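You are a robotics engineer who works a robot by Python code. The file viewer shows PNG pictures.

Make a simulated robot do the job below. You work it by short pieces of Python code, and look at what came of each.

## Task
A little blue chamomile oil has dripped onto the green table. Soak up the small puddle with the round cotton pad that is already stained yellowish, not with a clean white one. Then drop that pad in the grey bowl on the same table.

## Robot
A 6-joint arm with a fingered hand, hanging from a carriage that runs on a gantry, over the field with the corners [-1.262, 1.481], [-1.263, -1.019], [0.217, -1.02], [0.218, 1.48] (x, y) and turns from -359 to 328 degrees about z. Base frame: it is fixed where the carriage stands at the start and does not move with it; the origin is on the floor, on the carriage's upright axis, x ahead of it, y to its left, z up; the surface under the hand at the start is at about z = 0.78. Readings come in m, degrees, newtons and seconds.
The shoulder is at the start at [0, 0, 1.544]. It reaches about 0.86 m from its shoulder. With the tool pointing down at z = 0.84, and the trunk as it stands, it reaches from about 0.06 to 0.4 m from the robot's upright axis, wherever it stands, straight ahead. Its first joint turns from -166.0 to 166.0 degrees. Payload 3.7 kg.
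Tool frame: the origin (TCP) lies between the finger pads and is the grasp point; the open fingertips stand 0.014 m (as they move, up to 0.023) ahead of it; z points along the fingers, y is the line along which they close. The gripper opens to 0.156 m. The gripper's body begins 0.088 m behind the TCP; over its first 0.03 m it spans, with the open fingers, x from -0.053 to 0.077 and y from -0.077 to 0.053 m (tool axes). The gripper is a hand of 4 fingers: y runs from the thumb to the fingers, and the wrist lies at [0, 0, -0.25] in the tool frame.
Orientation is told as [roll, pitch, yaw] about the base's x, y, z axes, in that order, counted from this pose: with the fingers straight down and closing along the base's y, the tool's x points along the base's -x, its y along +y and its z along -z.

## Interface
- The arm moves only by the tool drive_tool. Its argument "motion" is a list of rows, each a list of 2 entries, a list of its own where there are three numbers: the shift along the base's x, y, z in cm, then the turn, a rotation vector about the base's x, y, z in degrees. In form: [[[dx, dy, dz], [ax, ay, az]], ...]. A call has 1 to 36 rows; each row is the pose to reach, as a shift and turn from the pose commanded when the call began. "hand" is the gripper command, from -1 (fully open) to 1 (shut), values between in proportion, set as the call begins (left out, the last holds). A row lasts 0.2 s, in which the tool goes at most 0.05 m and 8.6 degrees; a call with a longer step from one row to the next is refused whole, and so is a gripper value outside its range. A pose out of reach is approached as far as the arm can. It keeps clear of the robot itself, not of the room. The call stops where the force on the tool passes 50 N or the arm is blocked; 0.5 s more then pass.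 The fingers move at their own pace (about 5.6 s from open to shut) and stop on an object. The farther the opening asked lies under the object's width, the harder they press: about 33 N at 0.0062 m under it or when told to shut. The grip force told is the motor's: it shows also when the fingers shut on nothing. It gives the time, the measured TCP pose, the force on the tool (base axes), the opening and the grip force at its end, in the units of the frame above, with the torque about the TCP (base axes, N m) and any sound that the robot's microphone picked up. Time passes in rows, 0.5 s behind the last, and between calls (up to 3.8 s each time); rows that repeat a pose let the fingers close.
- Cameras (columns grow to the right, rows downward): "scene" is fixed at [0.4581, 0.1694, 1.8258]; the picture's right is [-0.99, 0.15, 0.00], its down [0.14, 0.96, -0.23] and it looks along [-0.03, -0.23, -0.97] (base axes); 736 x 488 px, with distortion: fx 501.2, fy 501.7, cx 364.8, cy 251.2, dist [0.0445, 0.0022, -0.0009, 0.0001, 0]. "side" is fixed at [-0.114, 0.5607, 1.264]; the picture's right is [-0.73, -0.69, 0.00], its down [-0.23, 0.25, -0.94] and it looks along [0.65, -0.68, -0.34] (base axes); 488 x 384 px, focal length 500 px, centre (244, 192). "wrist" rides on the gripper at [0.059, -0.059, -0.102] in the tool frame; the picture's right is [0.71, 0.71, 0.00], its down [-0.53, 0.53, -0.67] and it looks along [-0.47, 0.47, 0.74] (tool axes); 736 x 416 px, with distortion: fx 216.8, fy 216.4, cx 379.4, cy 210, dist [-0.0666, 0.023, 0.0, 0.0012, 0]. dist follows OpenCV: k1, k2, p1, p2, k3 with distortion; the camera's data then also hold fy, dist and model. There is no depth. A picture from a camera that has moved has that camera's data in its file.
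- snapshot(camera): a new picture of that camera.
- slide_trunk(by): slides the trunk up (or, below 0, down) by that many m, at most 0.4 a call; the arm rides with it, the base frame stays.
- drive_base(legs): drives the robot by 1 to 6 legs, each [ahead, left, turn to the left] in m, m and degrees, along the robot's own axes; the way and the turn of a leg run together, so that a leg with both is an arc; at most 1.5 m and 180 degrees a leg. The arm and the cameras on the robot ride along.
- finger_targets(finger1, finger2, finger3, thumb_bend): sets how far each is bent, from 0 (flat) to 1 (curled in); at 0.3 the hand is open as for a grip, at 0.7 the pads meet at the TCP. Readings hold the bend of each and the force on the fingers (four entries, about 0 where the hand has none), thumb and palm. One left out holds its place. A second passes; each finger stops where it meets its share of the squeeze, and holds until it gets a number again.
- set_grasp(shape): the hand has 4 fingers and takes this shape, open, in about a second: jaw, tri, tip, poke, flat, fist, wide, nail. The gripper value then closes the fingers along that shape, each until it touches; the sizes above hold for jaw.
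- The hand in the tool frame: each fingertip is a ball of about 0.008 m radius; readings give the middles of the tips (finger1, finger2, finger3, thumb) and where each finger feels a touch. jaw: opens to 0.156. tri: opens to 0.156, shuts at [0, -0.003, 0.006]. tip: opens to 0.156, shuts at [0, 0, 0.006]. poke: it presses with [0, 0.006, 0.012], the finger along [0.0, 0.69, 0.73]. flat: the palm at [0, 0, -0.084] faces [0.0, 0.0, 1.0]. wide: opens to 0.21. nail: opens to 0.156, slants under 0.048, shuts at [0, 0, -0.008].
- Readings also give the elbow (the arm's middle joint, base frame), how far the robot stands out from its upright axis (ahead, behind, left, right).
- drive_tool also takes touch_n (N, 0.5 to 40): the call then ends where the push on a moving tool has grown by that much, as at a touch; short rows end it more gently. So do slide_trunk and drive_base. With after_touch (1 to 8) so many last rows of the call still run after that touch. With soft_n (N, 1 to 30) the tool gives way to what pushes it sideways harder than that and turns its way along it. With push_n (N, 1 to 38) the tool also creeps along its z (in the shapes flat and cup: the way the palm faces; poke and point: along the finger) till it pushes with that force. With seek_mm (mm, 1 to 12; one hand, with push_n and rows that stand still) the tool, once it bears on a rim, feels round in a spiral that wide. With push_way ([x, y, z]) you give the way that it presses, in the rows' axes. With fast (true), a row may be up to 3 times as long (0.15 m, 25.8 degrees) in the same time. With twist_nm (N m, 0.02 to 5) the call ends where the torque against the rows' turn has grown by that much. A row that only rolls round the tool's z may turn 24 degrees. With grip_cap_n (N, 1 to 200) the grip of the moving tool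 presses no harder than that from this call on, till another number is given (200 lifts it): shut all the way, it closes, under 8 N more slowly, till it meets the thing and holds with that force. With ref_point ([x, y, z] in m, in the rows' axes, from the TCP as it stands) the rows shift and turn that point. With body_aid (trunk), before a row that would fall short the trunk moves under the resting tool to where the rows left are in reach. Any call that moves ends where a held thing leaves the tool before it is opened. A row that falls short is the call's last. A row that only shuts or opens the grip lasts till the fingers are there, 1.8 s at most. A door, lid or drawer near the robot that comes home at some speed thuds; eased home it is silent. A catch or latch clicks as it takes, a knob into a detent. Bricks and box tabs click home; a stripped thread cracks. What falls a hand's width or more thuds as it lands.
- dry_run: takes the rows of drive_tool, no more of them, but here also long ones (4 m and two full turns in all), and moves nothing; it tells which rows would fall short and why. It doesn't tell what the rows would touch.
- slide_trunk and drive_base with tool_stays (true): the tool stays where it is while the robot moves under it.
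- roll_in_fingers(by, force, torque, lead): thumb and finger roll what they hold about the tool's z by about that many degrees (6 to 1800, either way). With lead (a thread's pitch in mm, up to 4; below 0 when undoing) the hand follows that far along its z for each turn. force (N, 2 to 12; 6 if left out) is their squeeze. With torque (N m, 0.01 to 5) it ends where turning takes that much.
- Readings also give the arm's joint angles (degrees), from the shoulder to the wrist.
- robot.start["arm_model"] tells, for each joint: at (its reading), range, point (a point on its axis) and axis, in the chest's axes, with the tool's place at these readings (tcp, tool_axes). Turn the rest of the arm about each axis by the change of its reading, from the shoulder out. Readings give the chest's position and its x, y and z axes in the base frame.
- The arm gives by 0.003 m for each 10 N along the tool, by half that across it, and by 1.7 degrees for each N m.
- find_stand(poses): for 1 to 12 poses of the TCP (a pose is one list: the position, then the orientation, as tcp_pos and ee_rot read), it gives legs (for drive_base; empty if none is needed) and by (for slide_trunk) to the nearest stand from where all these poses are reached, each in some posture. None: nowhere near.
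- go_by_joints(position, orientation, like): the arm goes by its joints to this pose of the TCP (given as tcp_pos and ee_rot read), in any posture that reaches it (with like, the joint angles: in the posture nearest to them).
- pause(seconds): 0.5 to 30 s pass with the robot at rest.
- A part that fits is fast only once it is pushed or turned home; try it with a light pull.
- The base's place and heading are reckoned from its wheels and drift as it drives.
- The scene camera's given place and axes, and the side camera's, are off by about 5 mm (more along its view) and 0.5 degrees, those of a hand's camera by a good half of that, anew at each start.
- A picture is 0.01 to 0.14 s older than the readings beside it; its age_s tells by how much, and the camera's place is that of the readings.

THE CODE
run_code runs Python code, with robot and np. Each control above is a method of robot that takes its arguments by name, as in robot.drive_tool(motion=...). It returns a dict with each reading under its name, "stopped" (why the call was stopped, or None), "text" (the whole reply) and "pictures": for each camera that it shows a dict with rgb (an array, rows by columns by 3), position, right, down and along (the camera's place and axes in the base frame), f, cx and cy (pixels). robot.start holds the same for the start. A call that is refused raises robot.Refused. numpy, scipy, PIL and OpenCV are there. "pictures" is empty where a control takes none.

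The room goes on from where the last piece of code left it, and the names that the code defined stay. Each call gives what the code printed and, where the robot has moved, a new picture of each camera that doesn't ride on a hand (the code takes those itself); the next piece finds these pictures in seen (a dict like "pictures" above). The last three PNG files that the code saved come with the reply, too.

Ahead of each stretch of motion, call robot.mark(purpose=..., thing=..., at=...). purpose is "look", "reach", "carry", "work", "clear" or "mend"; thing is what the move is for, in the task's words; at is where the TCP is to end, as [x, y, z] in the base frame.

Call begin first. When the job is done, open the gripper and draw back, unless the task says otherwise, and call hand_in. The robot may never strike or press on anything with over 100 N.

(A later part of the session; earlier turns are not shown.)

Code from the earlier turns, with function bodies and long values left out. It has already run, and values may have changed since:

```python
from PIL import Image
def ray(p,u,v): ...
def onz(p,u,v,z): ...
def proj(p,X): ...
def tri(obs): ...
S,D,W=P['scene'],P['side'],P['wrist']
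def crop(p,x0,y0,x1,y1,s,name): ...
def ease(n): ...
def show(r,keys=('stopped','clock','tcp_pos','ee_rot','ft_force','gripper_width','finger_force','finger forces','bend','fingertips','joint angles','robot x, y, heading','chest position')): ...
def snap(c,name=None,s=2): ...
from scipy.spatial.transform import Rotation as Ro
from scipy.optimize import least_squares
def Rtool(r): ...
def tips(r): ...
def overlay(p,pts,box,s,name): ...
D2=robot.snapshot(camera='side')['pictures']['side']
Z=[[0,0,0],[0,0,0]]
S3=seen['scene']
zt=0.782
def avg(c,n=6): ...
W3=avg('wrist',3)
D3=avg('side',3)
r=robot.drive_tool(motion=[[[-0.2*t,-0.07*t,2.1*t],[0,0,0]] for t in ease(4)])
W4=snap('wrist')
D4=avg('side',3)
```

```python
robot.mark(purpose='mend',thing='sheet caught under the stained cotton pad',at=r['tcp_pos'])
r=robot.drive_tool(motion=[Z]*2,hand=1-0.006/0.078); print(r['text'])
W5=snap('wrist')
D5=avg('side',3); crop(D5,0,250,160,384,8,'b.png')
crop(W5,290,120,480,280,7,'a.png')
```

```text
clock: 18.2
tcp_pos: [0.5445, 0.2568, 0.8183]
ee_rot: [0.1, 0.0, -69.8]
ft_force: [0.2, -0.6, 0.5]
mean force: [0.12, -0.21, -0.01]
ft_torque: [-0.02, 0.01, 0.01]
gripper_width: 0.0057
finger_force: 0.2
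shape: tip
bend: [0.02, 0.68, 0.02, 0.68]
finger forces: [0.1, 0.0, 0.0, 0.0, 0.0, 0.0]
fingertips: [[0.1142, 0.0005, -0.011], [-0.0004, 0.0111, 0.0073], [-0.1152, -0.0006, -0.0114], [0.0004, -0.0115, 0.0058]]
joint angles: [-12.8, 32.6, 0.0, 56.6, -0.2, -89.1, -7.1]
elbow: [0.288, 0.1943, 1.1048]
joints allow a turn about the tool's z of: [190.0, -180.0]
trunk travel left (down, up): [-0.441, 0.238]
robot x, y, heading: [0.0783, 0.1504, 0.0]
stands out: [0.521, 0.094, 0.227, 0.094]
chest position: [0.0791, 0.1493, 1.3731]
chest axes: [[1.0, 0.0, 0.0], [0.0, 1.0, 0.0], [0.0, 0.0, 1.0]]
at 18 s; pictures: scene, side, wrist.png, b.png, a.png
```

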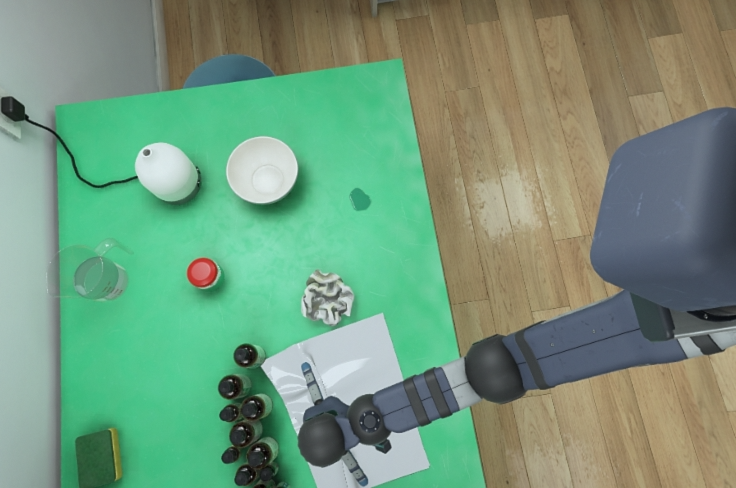

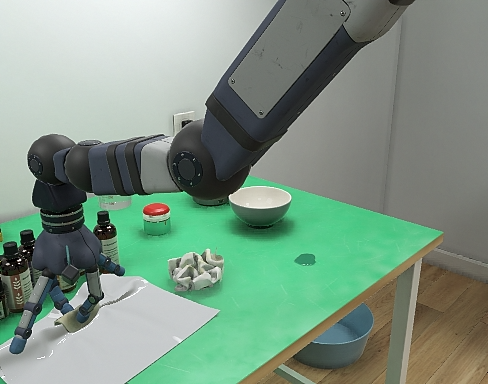

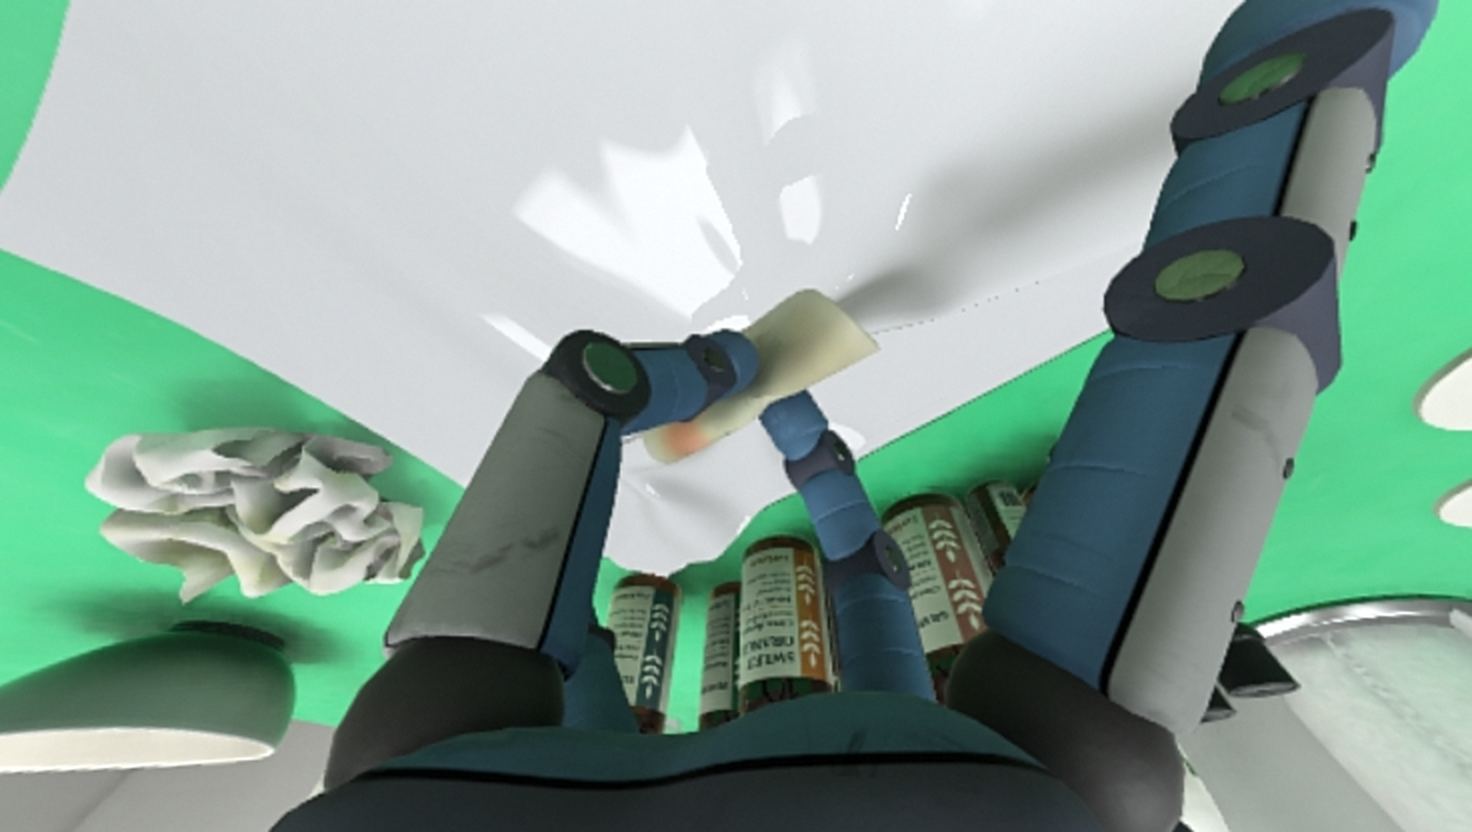

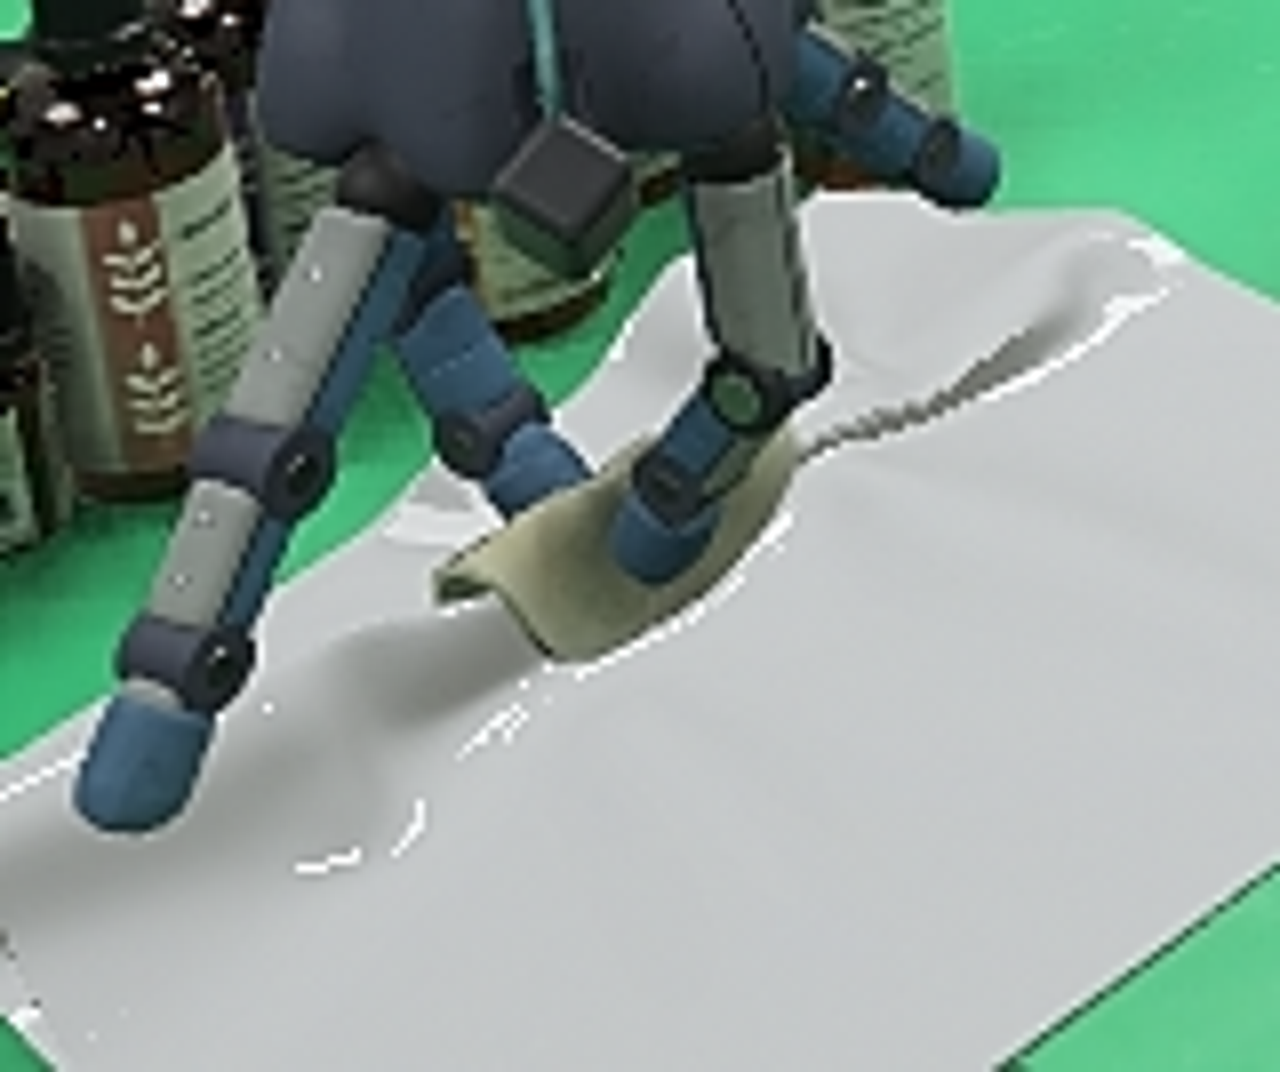

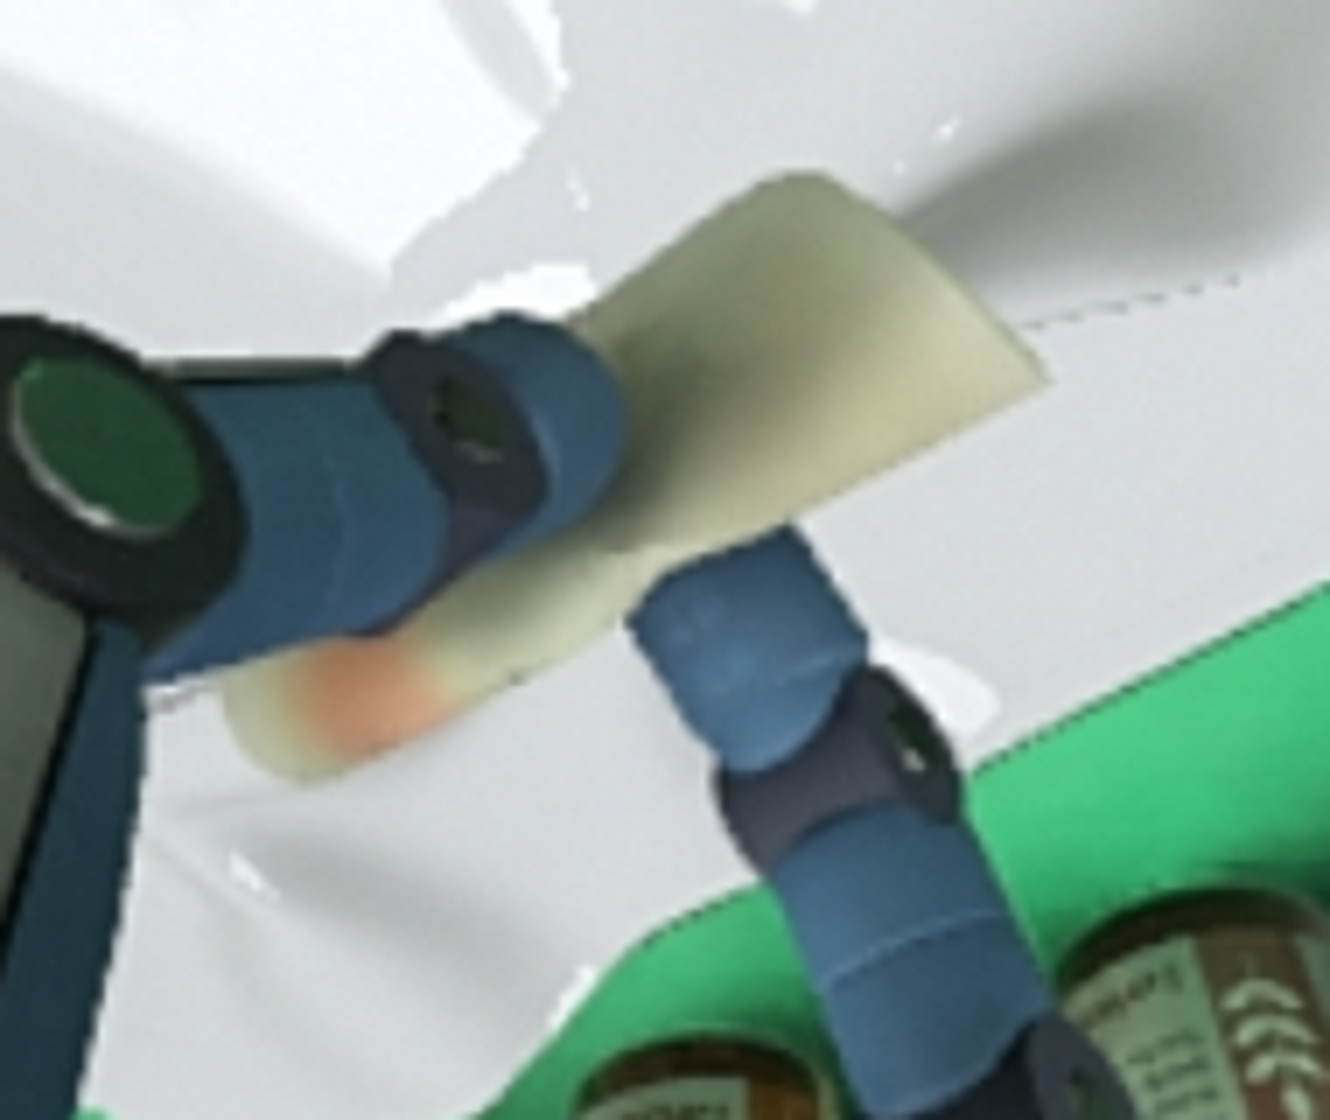

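```python
wa=lambda x,y:(290+x/7-.5,120+y/7-.5)
db=lambda x,y:(x/8-.5+0,250+y/8-.5)
off=np.array([3,-2.0])
T=tips(r); print(T, proj(D5,T)*8+4-[0,2000], (proj(W5,T)-[290,120])*7+3.5)
print('pad ridge end',tri([(W5,*wa(1048,380)),(D5,*(np.array(db(440,570))-off))]))
# sheet ridge: plane from the wrist silhouette, cut with side rays
o,a=ray(W5,*wa(1030,325)); _,b=ray(W5,*wa(1240,278)); n=np.cross(a,b)
for x,y in [(370,625),(430,607),(480,600)]:
    o2,d=ray(D5,*(np.array(db(x,y))-off)); print('sheet ridge',o2+d*((o-o2)@n)/(d@n))
o,a=ray(W5,*wa(1048,380)); _,b=ray(W5,*wa(680,575)); n=np.cross(a,b)
for x,y in [(500,530),(560,495),(600,470)]:
    o2,d=ray(D5,*(np.array(db(x,y))-off)); print('pad ridge',o2+d*((o-o2)@n)/(d@n))
ims=[np.array(Image.fromarray(p['rgb']).crop((35,290,115,350)).resize((800,600),Image.BICUBIC)) for p in (D2,D3,D4,D5)]
Image.fromarray(np.vstack([np.hstack(ims[:2]),np.hstack(ims[2:])])).save('a.png')
```

```text
[[0.5055 0.3641 0.8293]
 [0.5551 0.2603 0.811 ]
 [0.5837 0.1485 0.8297]
 [0.5336 0.2532 0.8125]] [[110.5264 796.5905]
 [543.6848 521.313 ]
 [940.1086 186.4797]
 [631.023  543.1177]] [[2345.2837 -610.0002]
 [ 712.405   577.9492]
 [ -53.9522 1150.433 ]
 [ 540.0151  441.6055]]
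pad ridge end (array([0.5398, 0.2939, 0.8202]), [array([-0.9, -0.4]), array([-0.4, -0.1])])
sheet ridge [0.5413 0.3073 0.8139]
sheet ridge [0.5401 0.2962 0.8128]
sheet ridge [0.541  0.2862 0.8089]
pad ridge [0.5426 0.2797 0.8207]
pad ridge [0.5448 0.2661 0.8209]
pad ridge [0.5458 0.257  0.8218]
at 18 s; pictures: a.png
```

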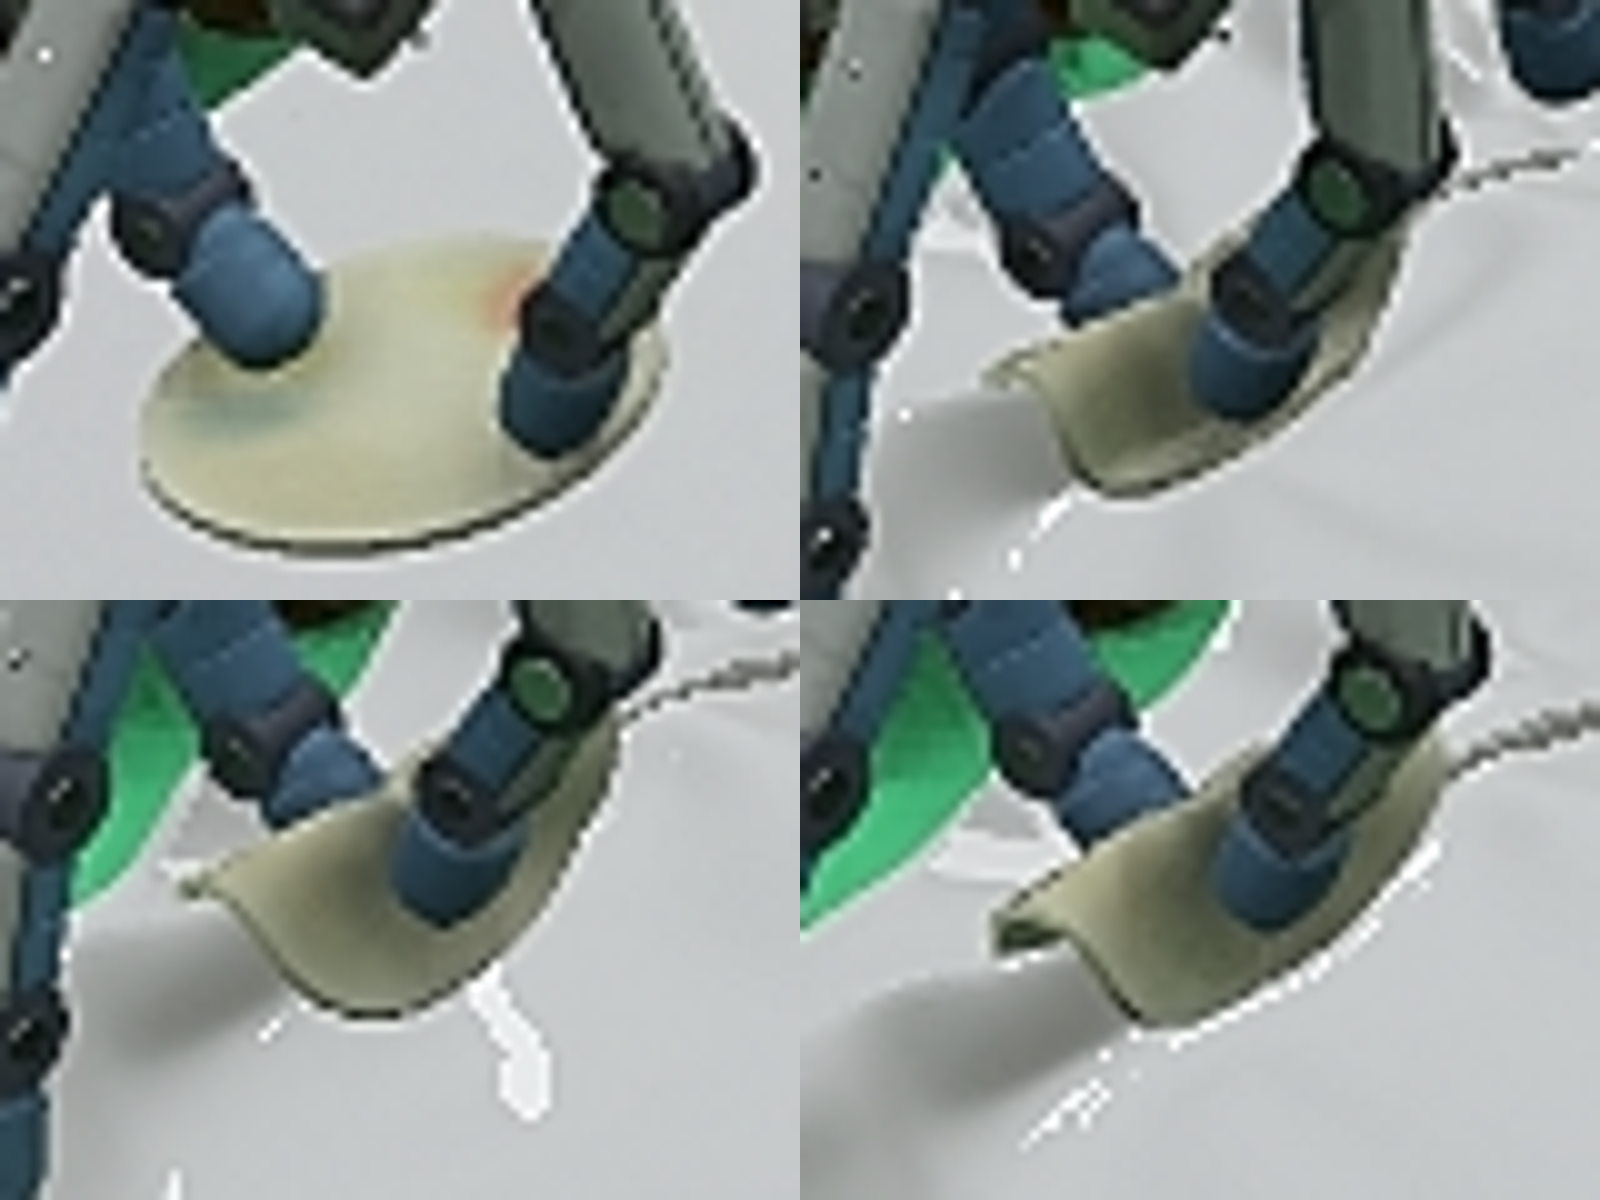

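```python
robot.mark(purpose='mend',thing='sheet caught under the stained cotton pad',at=[0.5445,0.2568,0.825])
r=robot.drive_tool(motion=[[[0,0,0.7*t],[0,0,0]] for t in ease(4)]); show(r)
W6=snap('wrist')
D6=avg('side',3)
def cmp(ps,box,size,name):
    ims=[np.array(Image.fromarray(p['rgb']).crop(box).resize(size,Image.BICUBIC)) for p in ps]
    Image.fromarray(np.hstack(ims)).save(name)
cmp([D5,D6],(30,270,140,360),(770,630),'b.png')
cmp([W5,W6],(300,120,480,270),(720,600),'a.png')
```

```text
{'stopped': None, 'clock': 19.5, 'tcp_pos': [0.5453, 0.2568, 0.8245], 'ee_rot': [0.1, 0.0, -69.8], 'ft_force': [-0.5, 0.6, 0.1], 'gripper_width': 0.0052, 'finger_force': 0.0, 'finger forces': [0.0, 0.0, 0.1, 0.1, 0.0, 0.0], 'bend': [0.01, 0.68, 0.05, 0.68], 'fingertips': [[0.1145, 0.0001, -0.0121], [-0.0004, 0.0111, 0.0073], [-0.113, 0.0011, -0.0098], [0.0004, -0.0115, 0.0058]], 'joint angles': [-10.1, 33.2, 0.0, 57.0, -18.8, -90.1, 8.8], 'robot x, y, heading': [0.0783, 0.1504, 0.0], 'chest position': [0.0791, 0.1493, 1.3735]}
at 20 s; pictures: scene, side, wrist.png, b.png, a.png
```

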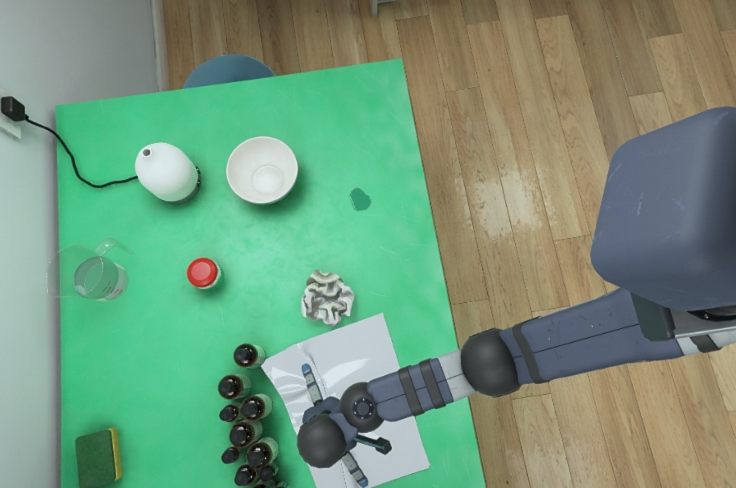

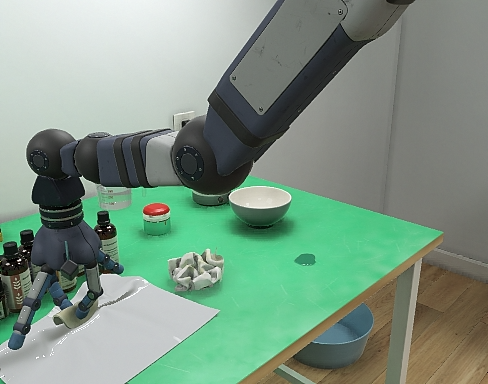

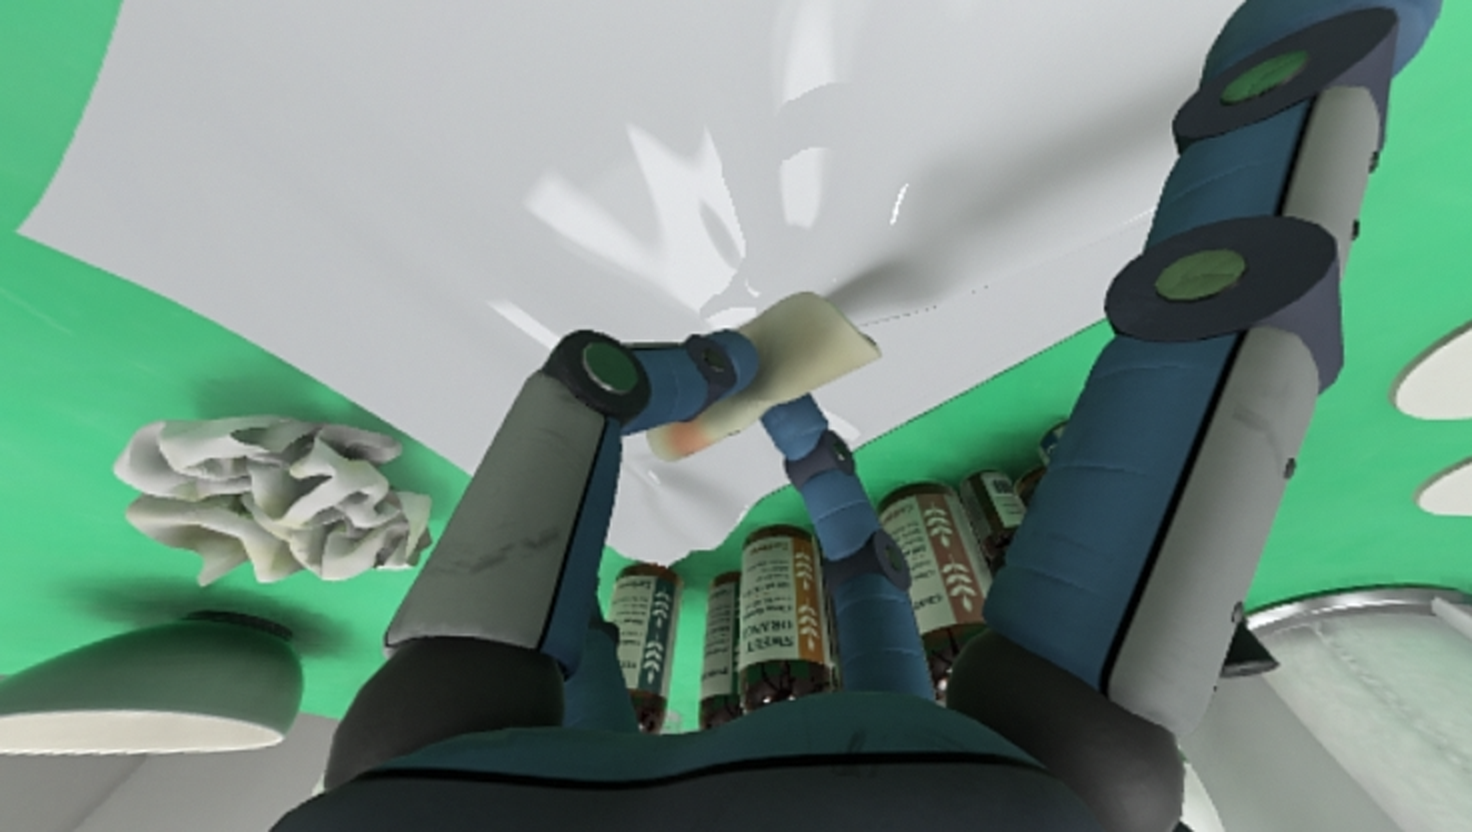

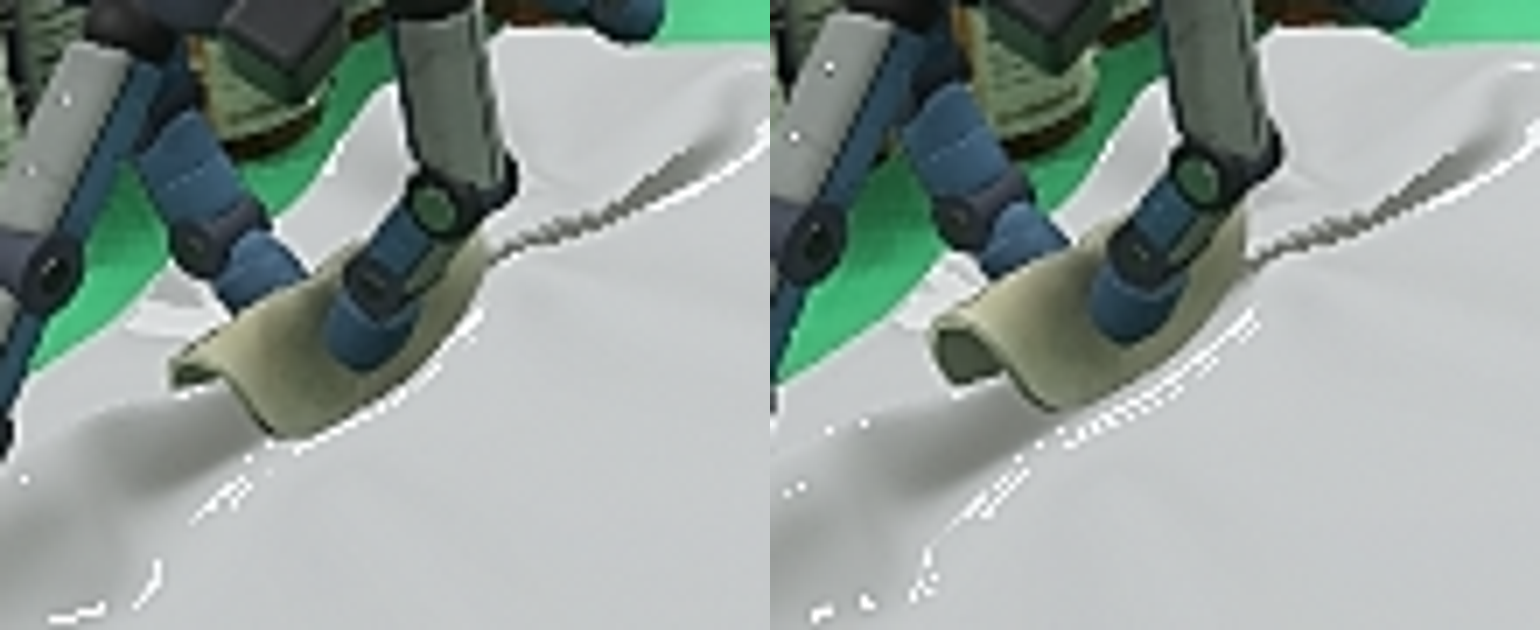

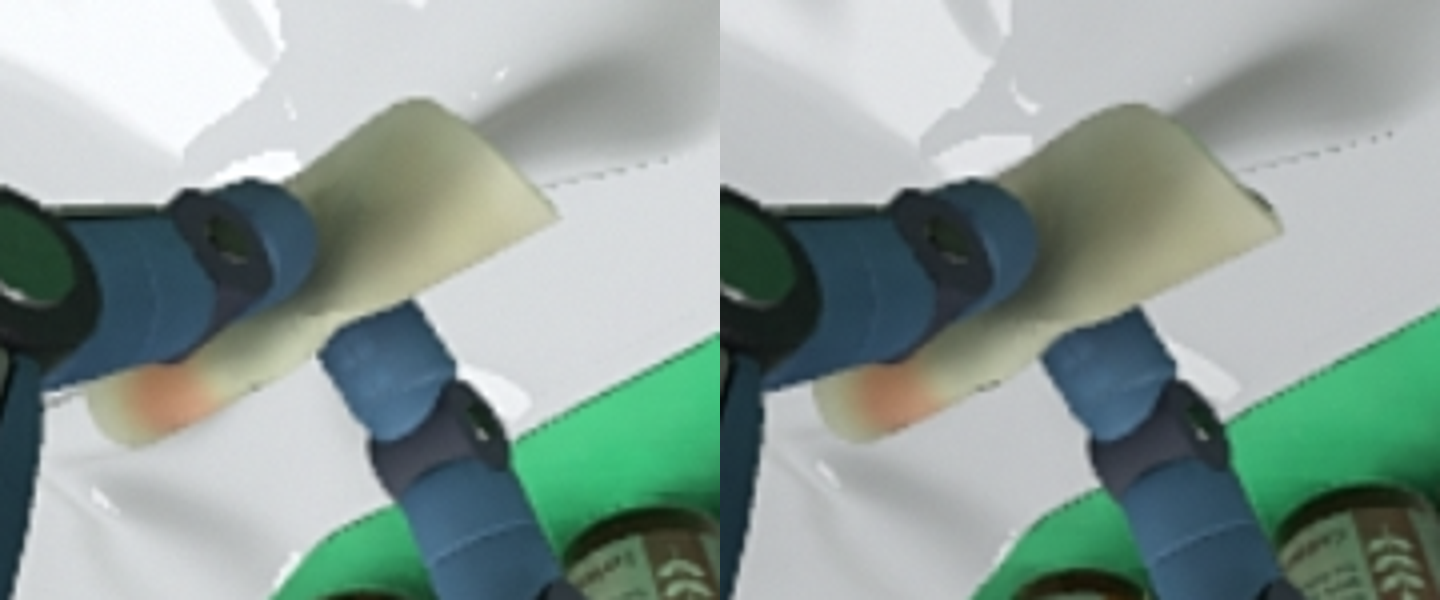

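```python
print(robot.dry_run(motion=[[[0,0,1.2*t],[0,0,0]] for t in ease(3)])['text'])
print(robot.dry_run(motion=[[[0,0,1.2*t],[0,0,0]] for t in ease(3)]+[[[-1*t,-2*t,1.2+6*t],[0,0,0]] for t in ease(5)])['text'])
AM=robot.start['arm_model']
def fk(q):
    p=np.array(AM['tcp']);R=np.array(AM['tool_axes']).T
    for i in range(6,-1,-1):
        ax=np.array(AM['axis'][i])
        if not ax.any(): continue
        Q=Ro.from_rotvec(ax/np.linalg.norm(ax)*np.radians(q[i]-AM['at'][i])).as_matrix(); c=np.array(AM['point'][i])
        p=c+Q@(p-c);R=Q@R
    return p,R
def ik(pos,rot,q0,chest):
    Rt=Rtool({'ee_rot':rot}); idx=[0,1,3,4,5,6]
    def full(x):
        q=np.zeros(7);q[idx]=x;return q
    def f(x):
        p,R=fk(full(x)); return np.r_[p+chest-pos,0.2*Ro.from_matrix(R@Rt.T).as_rotvec()]
    s=least_squares(f,np.array(q0)[idx]); return full(s.x).round(1),np.abs(s.fun).max().round(4)
ch=np.array(r['chest position'])
print(fk(r['joint angles'])[0]+ch)
for pos in [[.545,.257,.836],[.535,.237,.9],[.5,.1,.91],[.47,0,.91],[.44,-.1,.89],[.42,-.187,.85],[.42,-.187,.80]]:
    print(pos,ik(np.array(pos),[0,0,-70],[-12,32,0,70,0,-100,-7],ch))
```

```text
every row is in reach
fingertips at the last pose, as now bent (base frame): [[0.506, 0.364, 0.848], [0.555, 0.26, 0.829], [0.584, 0.15, 0.846], [0.535, 0.253, 0.83]]
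would fall short: row 7, 8 (row 7: joint 4 at its end (1 is at the shoulder); short by 0.015 m and 0.0 degrees; another posture of the arm reaches the last pose; with body_aid the robot looks for a place from which the rows are in reach)
fingertips at the last pose, as now bent (base frame): [[0.496, 0.344, 0.908], [0.545, 0.24, 0.889], [0.574, 0.13, 0.906], [0.525, 0.233, 0.89]]
[0.5452 0.2561 0.8242]
[0.545, 0.257, 0.836] (array([-13. ,  32.3,   0. ,  61.2,  -0.1, -93.5,  -6.9]), np.float64(0.0))
[0.535, 0.237, 0.9] (array([ -10.9,   30.3,    0. ,   78.5,   -0. , -108.8,   -9.1]), np.float64(0.0))
[0.5, 0.1, 0.91] (array([   6.7,   23.8,    0. ,   91.8,   -0. , -115.6,  -26.7]), np.float64(0.0))
[0.47, 0, 0.91] (array([  20.9,   22.9,    0. ,   93.3,   -0. , -116.2,  -40.9]), np.float64(0.0))
[0.44, -0.1, 0.89] (array([  34.6,   25.4,    0. ,   84.8,   -0. , -110.1,  -54.6]), np.float64(0.0))
[0.42, -0.187, 0.85] (array([ 44.6,  32.3,   0. ,  64.2,  -0. , -96.5, -64.6]), np.float64(0.0))
[0.42, -0.187, 0.8] (array([ 44.6,  33.8,   0. ,  50.7,   0. , -84.5, -64.6]), np.float64(0.0))
at 20 s; pictures: scene, side
```

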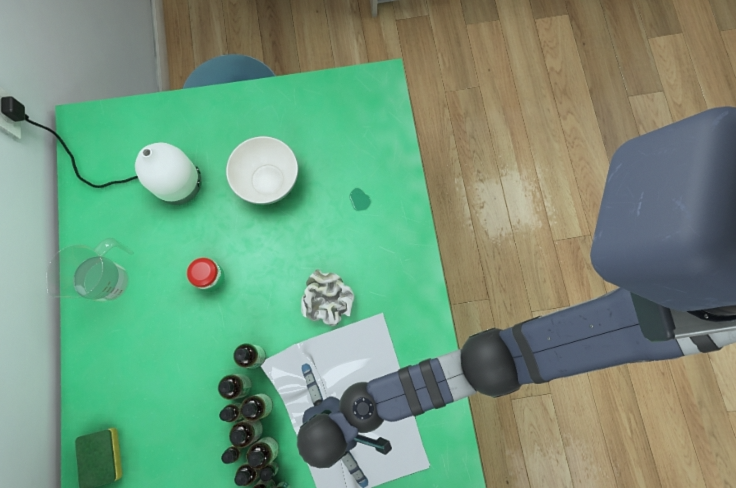

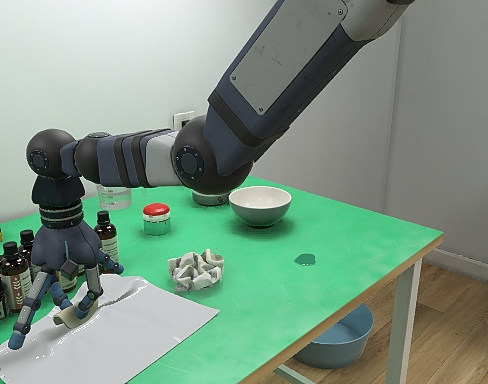

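```python
rad=np.array([np.cos(np.radians(13)),np.sin(np.radians(13)),0])
for a in (-1.5,-0.8,-0.4,0.4,0.8,1.5):
    rows=[[[0,0,1.2*t],list(rad*a*min(1,2*t))] for t in ease(3)]+[[[-1*t,-2*t,1.2+6*t],list(rad*a)] for t in ease(5)]
    print(a,robot.dry_run(motion=rows)['text'].split('\n')[0])
    rot=(Ro.from_rotvec(np.radians(rad*a))*Ro.from_euler('xyz',r['ee_rot'],degrees=True)).as_euler('xyz',degrees=True)
    print('   ',ik(np.array([.5453,.2568,.8365]),rot,[-12,32,0,70,0,-100,-7],ch))
```

```text
-1.5 would fall short: row 2 (row 2: the arm can't take that pose from this posture; short by 0.004 m and 1.0 degrees; another posture of the arm reaches the last pose; with body_aid the robot looks for a place from which the rows are in reach)
    (array([ -9.6,  33.8,   0. ,  58.7, -27.7, -92.6,  17. ]), np.float64(0.0009))
-0.8 every row is in reach
    (array([-11.3,  32.6,   0. ,  60.7, -13.8, -93.3,   4.9]), np.float64(0.0))
-0.4 every row is in reach
    (array([-12.2,  32.3,   0. ,  61.3,  -6.4, -93.5,  -1.6]), np.float64(0.0))
0.4 would fall short: row 7, 8 (row 7: joint 4 at its end (1 is at the shoulder); short by 0.015 m and 0.0 degrees; another posture of the arm reaches the last pose; with body_aid the robot looks for a place from which the rows are in reach)
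    (array([-13.8,  32.3,   0. ,  61.3,   6.7, -93.5, -13.1]), np.float64(0.0))
0.8 would fall short: row 7, 8 (row 7: joint 4 at its end (1 is at the shoulder); short by 0.016 m and 0.0 degrees; another posture of the arm reaches the last pose; with body_aid the robot looks for a place from which the rows are in reach)
    (array([-14.7,  32.6,   0. ,  60.7,  14.2, -93.3, -19.6]), np.float64(0.0))
1.5 would fall short: row 7, 8 (row 7: joint 4 at its end (1 is at the shoulder); short by 0.016 m and 0.0 degrees; another posture of the arm reaches the last pose; with body_aid the robot looks for a place from which the rows are in reach)
    (array([-16.4,  33.8,   0. ,  58.7,  27.9, -92.6, -31.6]), np.float64(0.0009))
at 20 s; pictures: scene, side
```

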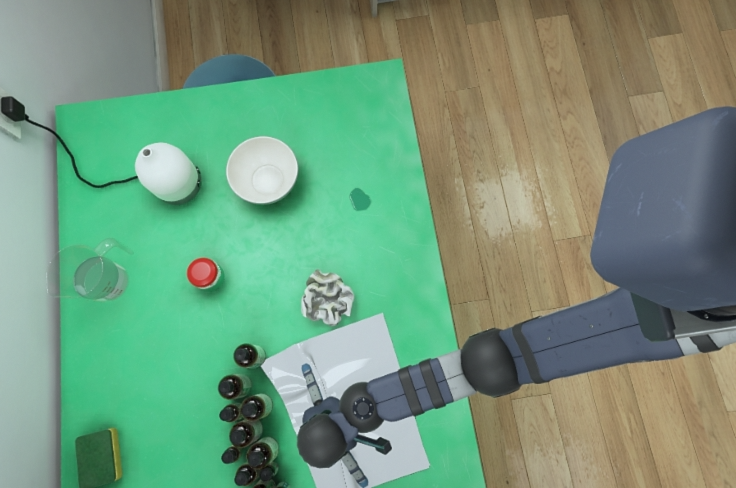

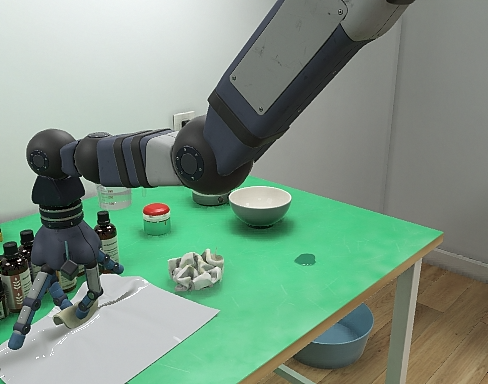

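```python
robot.mark(purpose='carry',thing='stained cotton pad',at=[0.535,0.245,0.872])
a=-0.6
rows=[[[0,0,1.3*t],list(rad*a*min(1,2.5*t))] for t in ease(4)]
chk=robot.dry_run(motion=rows+[[[-1*t,-1.2*t,1.3+6*t],list(rad*a)] for t in ease(5)])['text']; print(chk)
if chk.startswith('every'):
    r=robot.drive_tool(motion=rows); show(r)
    rows=[[[-1*t*t,-1.2*t*t,3.4*t],list(-rad*a*t)] for t in ease(4)]
    chk=robot.dry_run(motion=rows)['text']; print(chk)
    if chk.startswith('every') and r['joint angles'][5]<-92:
        r=robot.drive_tool(motion=rows,hand=1); print(r['text'])
W7=snap('wrist')
D7=avg('side',3); crop(D7,0,230,180,384,7,'b.png')
```

```text
every row is in reach
fingertips at the last pose, as now bent (base frame): [[0.496, 0.353, 0.908], [0.545, 0.248, 0.89], [0.574, 0.138, 0.908], [0.525, 0.241, 0.891]]
{'stopped': None, 'clock': 20.7, 'tcp_pos': [0.5457, 0.2565, 0.838], 'ee_rot': [-0.1, -0.6, -69.8], 'ft_force': [-0.4, 0.3, -0.3], 'gripper_width': 0.0052, 'finger_force': 0.0, 'finger forces': [0.0, 0.0, 0.1, 0.0, 0.0, 0.1], 'bend': [0.01, 0.68, 0.05, 0.68], 'fingertips': [[0.1145, 0.0001, -0.0121], [-0.0004, 0.0111, 0.0073], [-0.113, 0.0011, -0.0098], [0.0004, -0.0115, 0.0058]], 'joint angles': [-7.3, 36.0, 0.0, 54.8, -41.4, -90.9, 28.7], 'robot x, y, heading': [0.0783, 0.1504, 0.0], 'chest position': [0.0791, 0.1493, 1.373]}
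every row is in reach
fingertips at the last pose, as now bent (base frame): [[0.496, 0.352, 0.883], [0.545, 0.248, 0.864], [0.574, 0.138, 0.881], [0.525, 0.241, 0.865]]
at 21 s; pictures: scene, side, wrist.png, b.png
```

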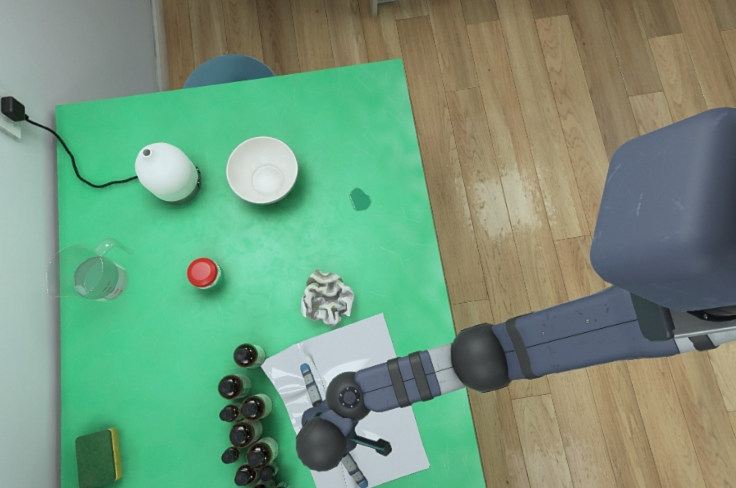

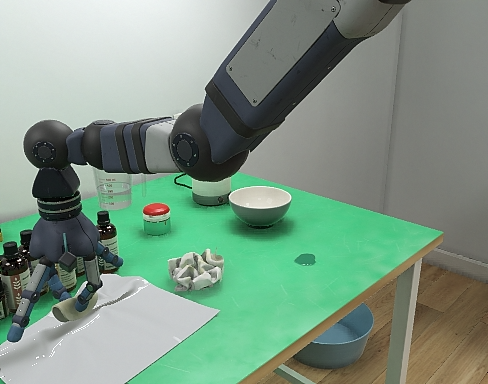

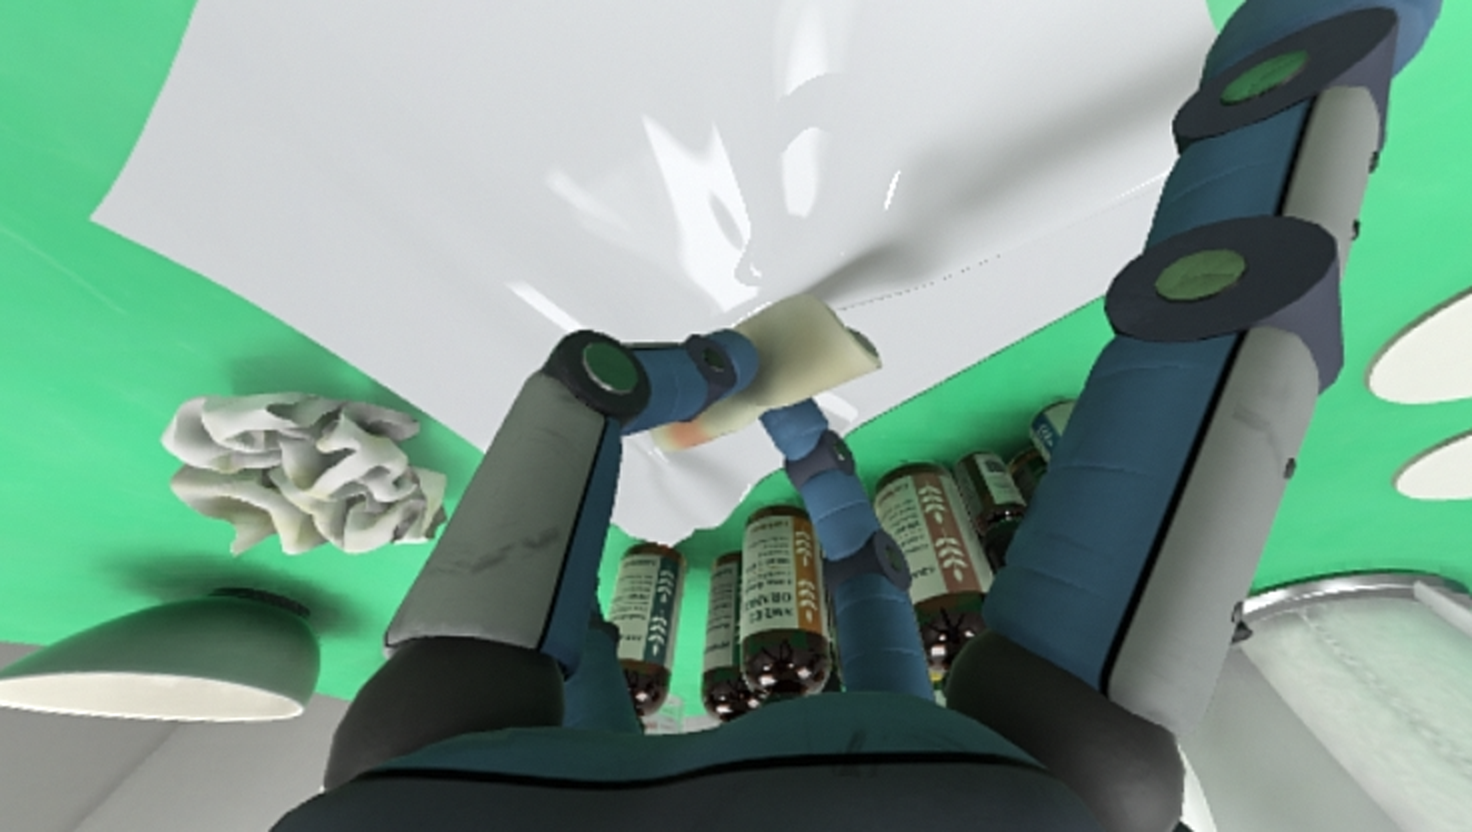

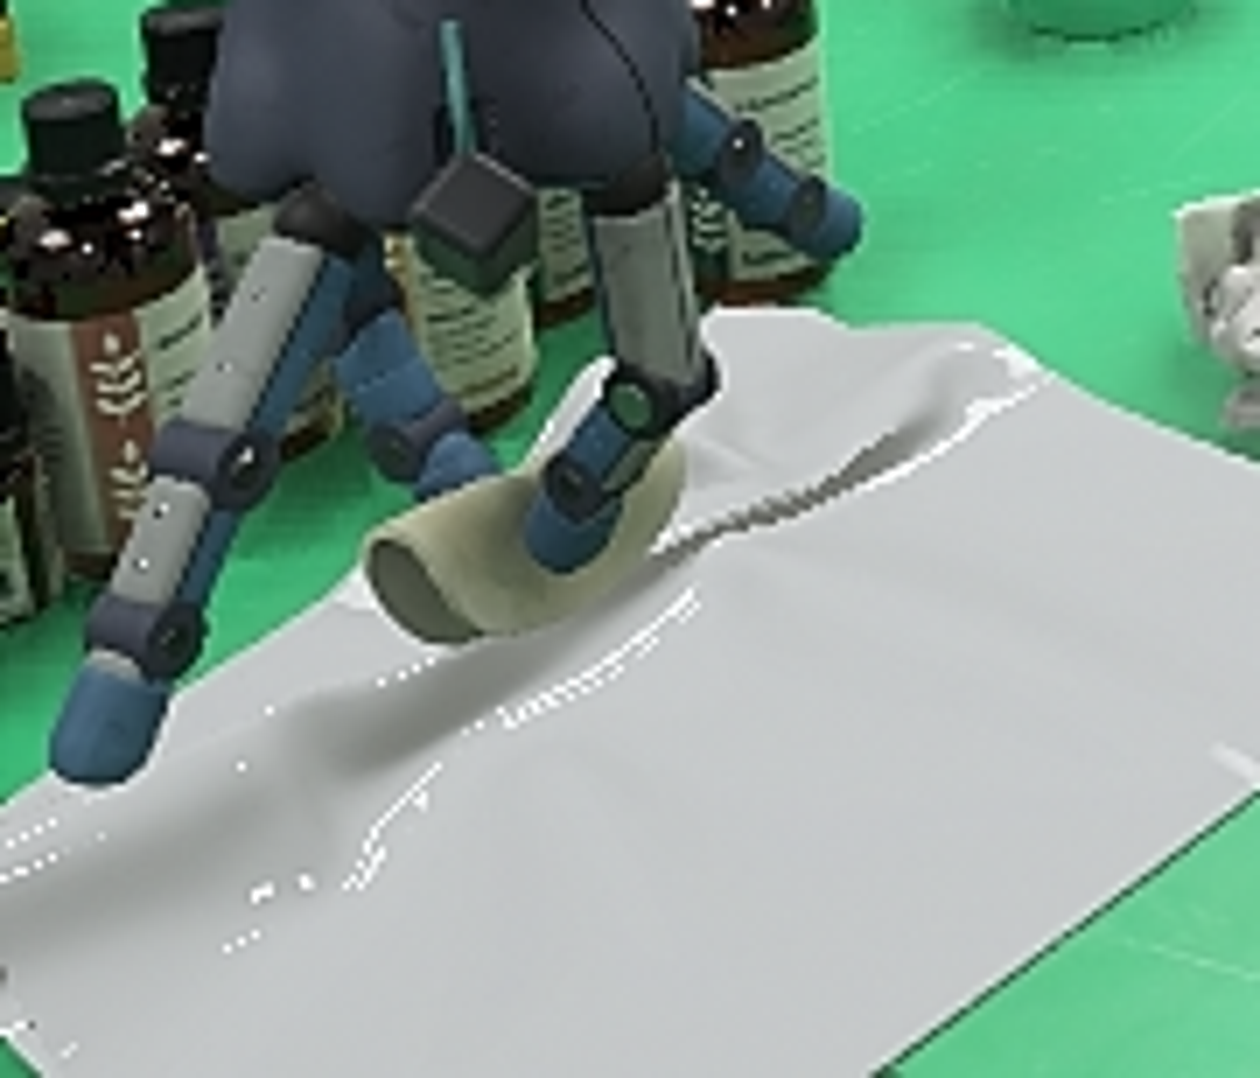

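```python
robot.mark(purpose='carry',thing='stained cotton pad',at=[0.41,-0.18,0.865])
r=robot.drive_tool(motion=[[[0,0,1.6*t],[0,0,0]] for t in ease(4)],hand=1); show(r)
ch=np.array(r['chest position']); q0=np.array(r['joint angles'])
tgt=np.array([0.40,0.10,0.862])
q1,e=ik(tgt,[0,0,-95],[0,25,0,85,0,-110,0],ch); print(q1,e)
for t in np.linspace(0,1,9):
    p,R=fk(q0+(q1-q0)*t); p=p+ch
    print(p,R[:,2],p+R@[0.09,0,0.014],p+R@[-0.09,0,0.014])
W8=snap('wrist')
D8=avg('side',3); crop(D8,0,220,180,374,7,'b.png')
```

```text
{'stopped': None, 'clock': 22.0, 'tcp_pos': [0.5448, 0.2562, 0.853], 'ee_rot': [-0.1, -0.6, -69.8], 'ft_force': [0.7, 0.4, -0.5], 'gripper_width': 0.0, 'finger_force': 12.1, 'finger forces': [0.1, 0.0, 0.1, 0.1, 0.0, 0.0], 'bend': [0.11, 0.66, 0.12, 0.7], 'fingertips': [[0.1073, -0.0008, -0.0052], [-0.0003, 0.0106, 0.0114], [-0.1062, 0.0007, -0.0036], [0.0004, -0.0056, 0.0085]], 'joint angles': [-5.5, 40.1, 0.0, 50.3, -60.5, -90.7, 45.9], 'robot x, y, heading': [0.0783, 0.1504, 0.0], 'chest position': [0.0791, 0.1493, 1.373]}
[   8.7    5.4    0.   108.1   -0.  -113.5   -3.7] 0.0
[0.5456 0.2555 0.8522] [ 0.002  -0.0105 -0.9999] [0.5147 0.3399 0.8372] [0.5765 0.1709 0.8391]
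[0.5452 0.2258 0.8466] [ 0.0231 -0.048  -0.9986] [0.5195 0.3111 0.8279] [0.5716 0.1391 0.8374]
[0.5382 0.1972 0.8436] [ 0.0317 -0.0783 -0.9964] [0.5177 0.2833 0.8221] [0.5597 0.1089 0.8371]
[0.5251 0.1709 0.8425] [ 0.0303 -0.0984 -0.9947] [0.5097 0.2576 0.8194] [0.5414 0.0814 0.8378]
[0.5067 0.1478 0.8433] [ 0.0223 -0.1062 -0.9941] [0.4962 0.2351 0.8196] [0.5177 0.0575 0.8391]
[0.4838 0.1287 0.8456] [ 0.0114 -0.1003 -0.9949] [0.4783 0.2167 0.8226] [0.4897 0.038  0.8408]
[0.4576 0.1143 0.8494] [ 0.0016 -0.0802 -0.9968] [0.4568 0.2029 0.8282] [0.4585 0.0235 0.8427]
[0.4293 0.1047 0.8548] [-0.0034 -0.0463 -0.9989] [0.4329 0.1939 0.8366] [0.4256 0.0143 0.8449]
[0.3999 0.1002 0.8618] [-0.  0. -1.] [0.4078 0.1899 0.8478] [0.3921 0.0105 0.8478]
at 22 s; pictures: scene, side, wrist.png, b.png
```

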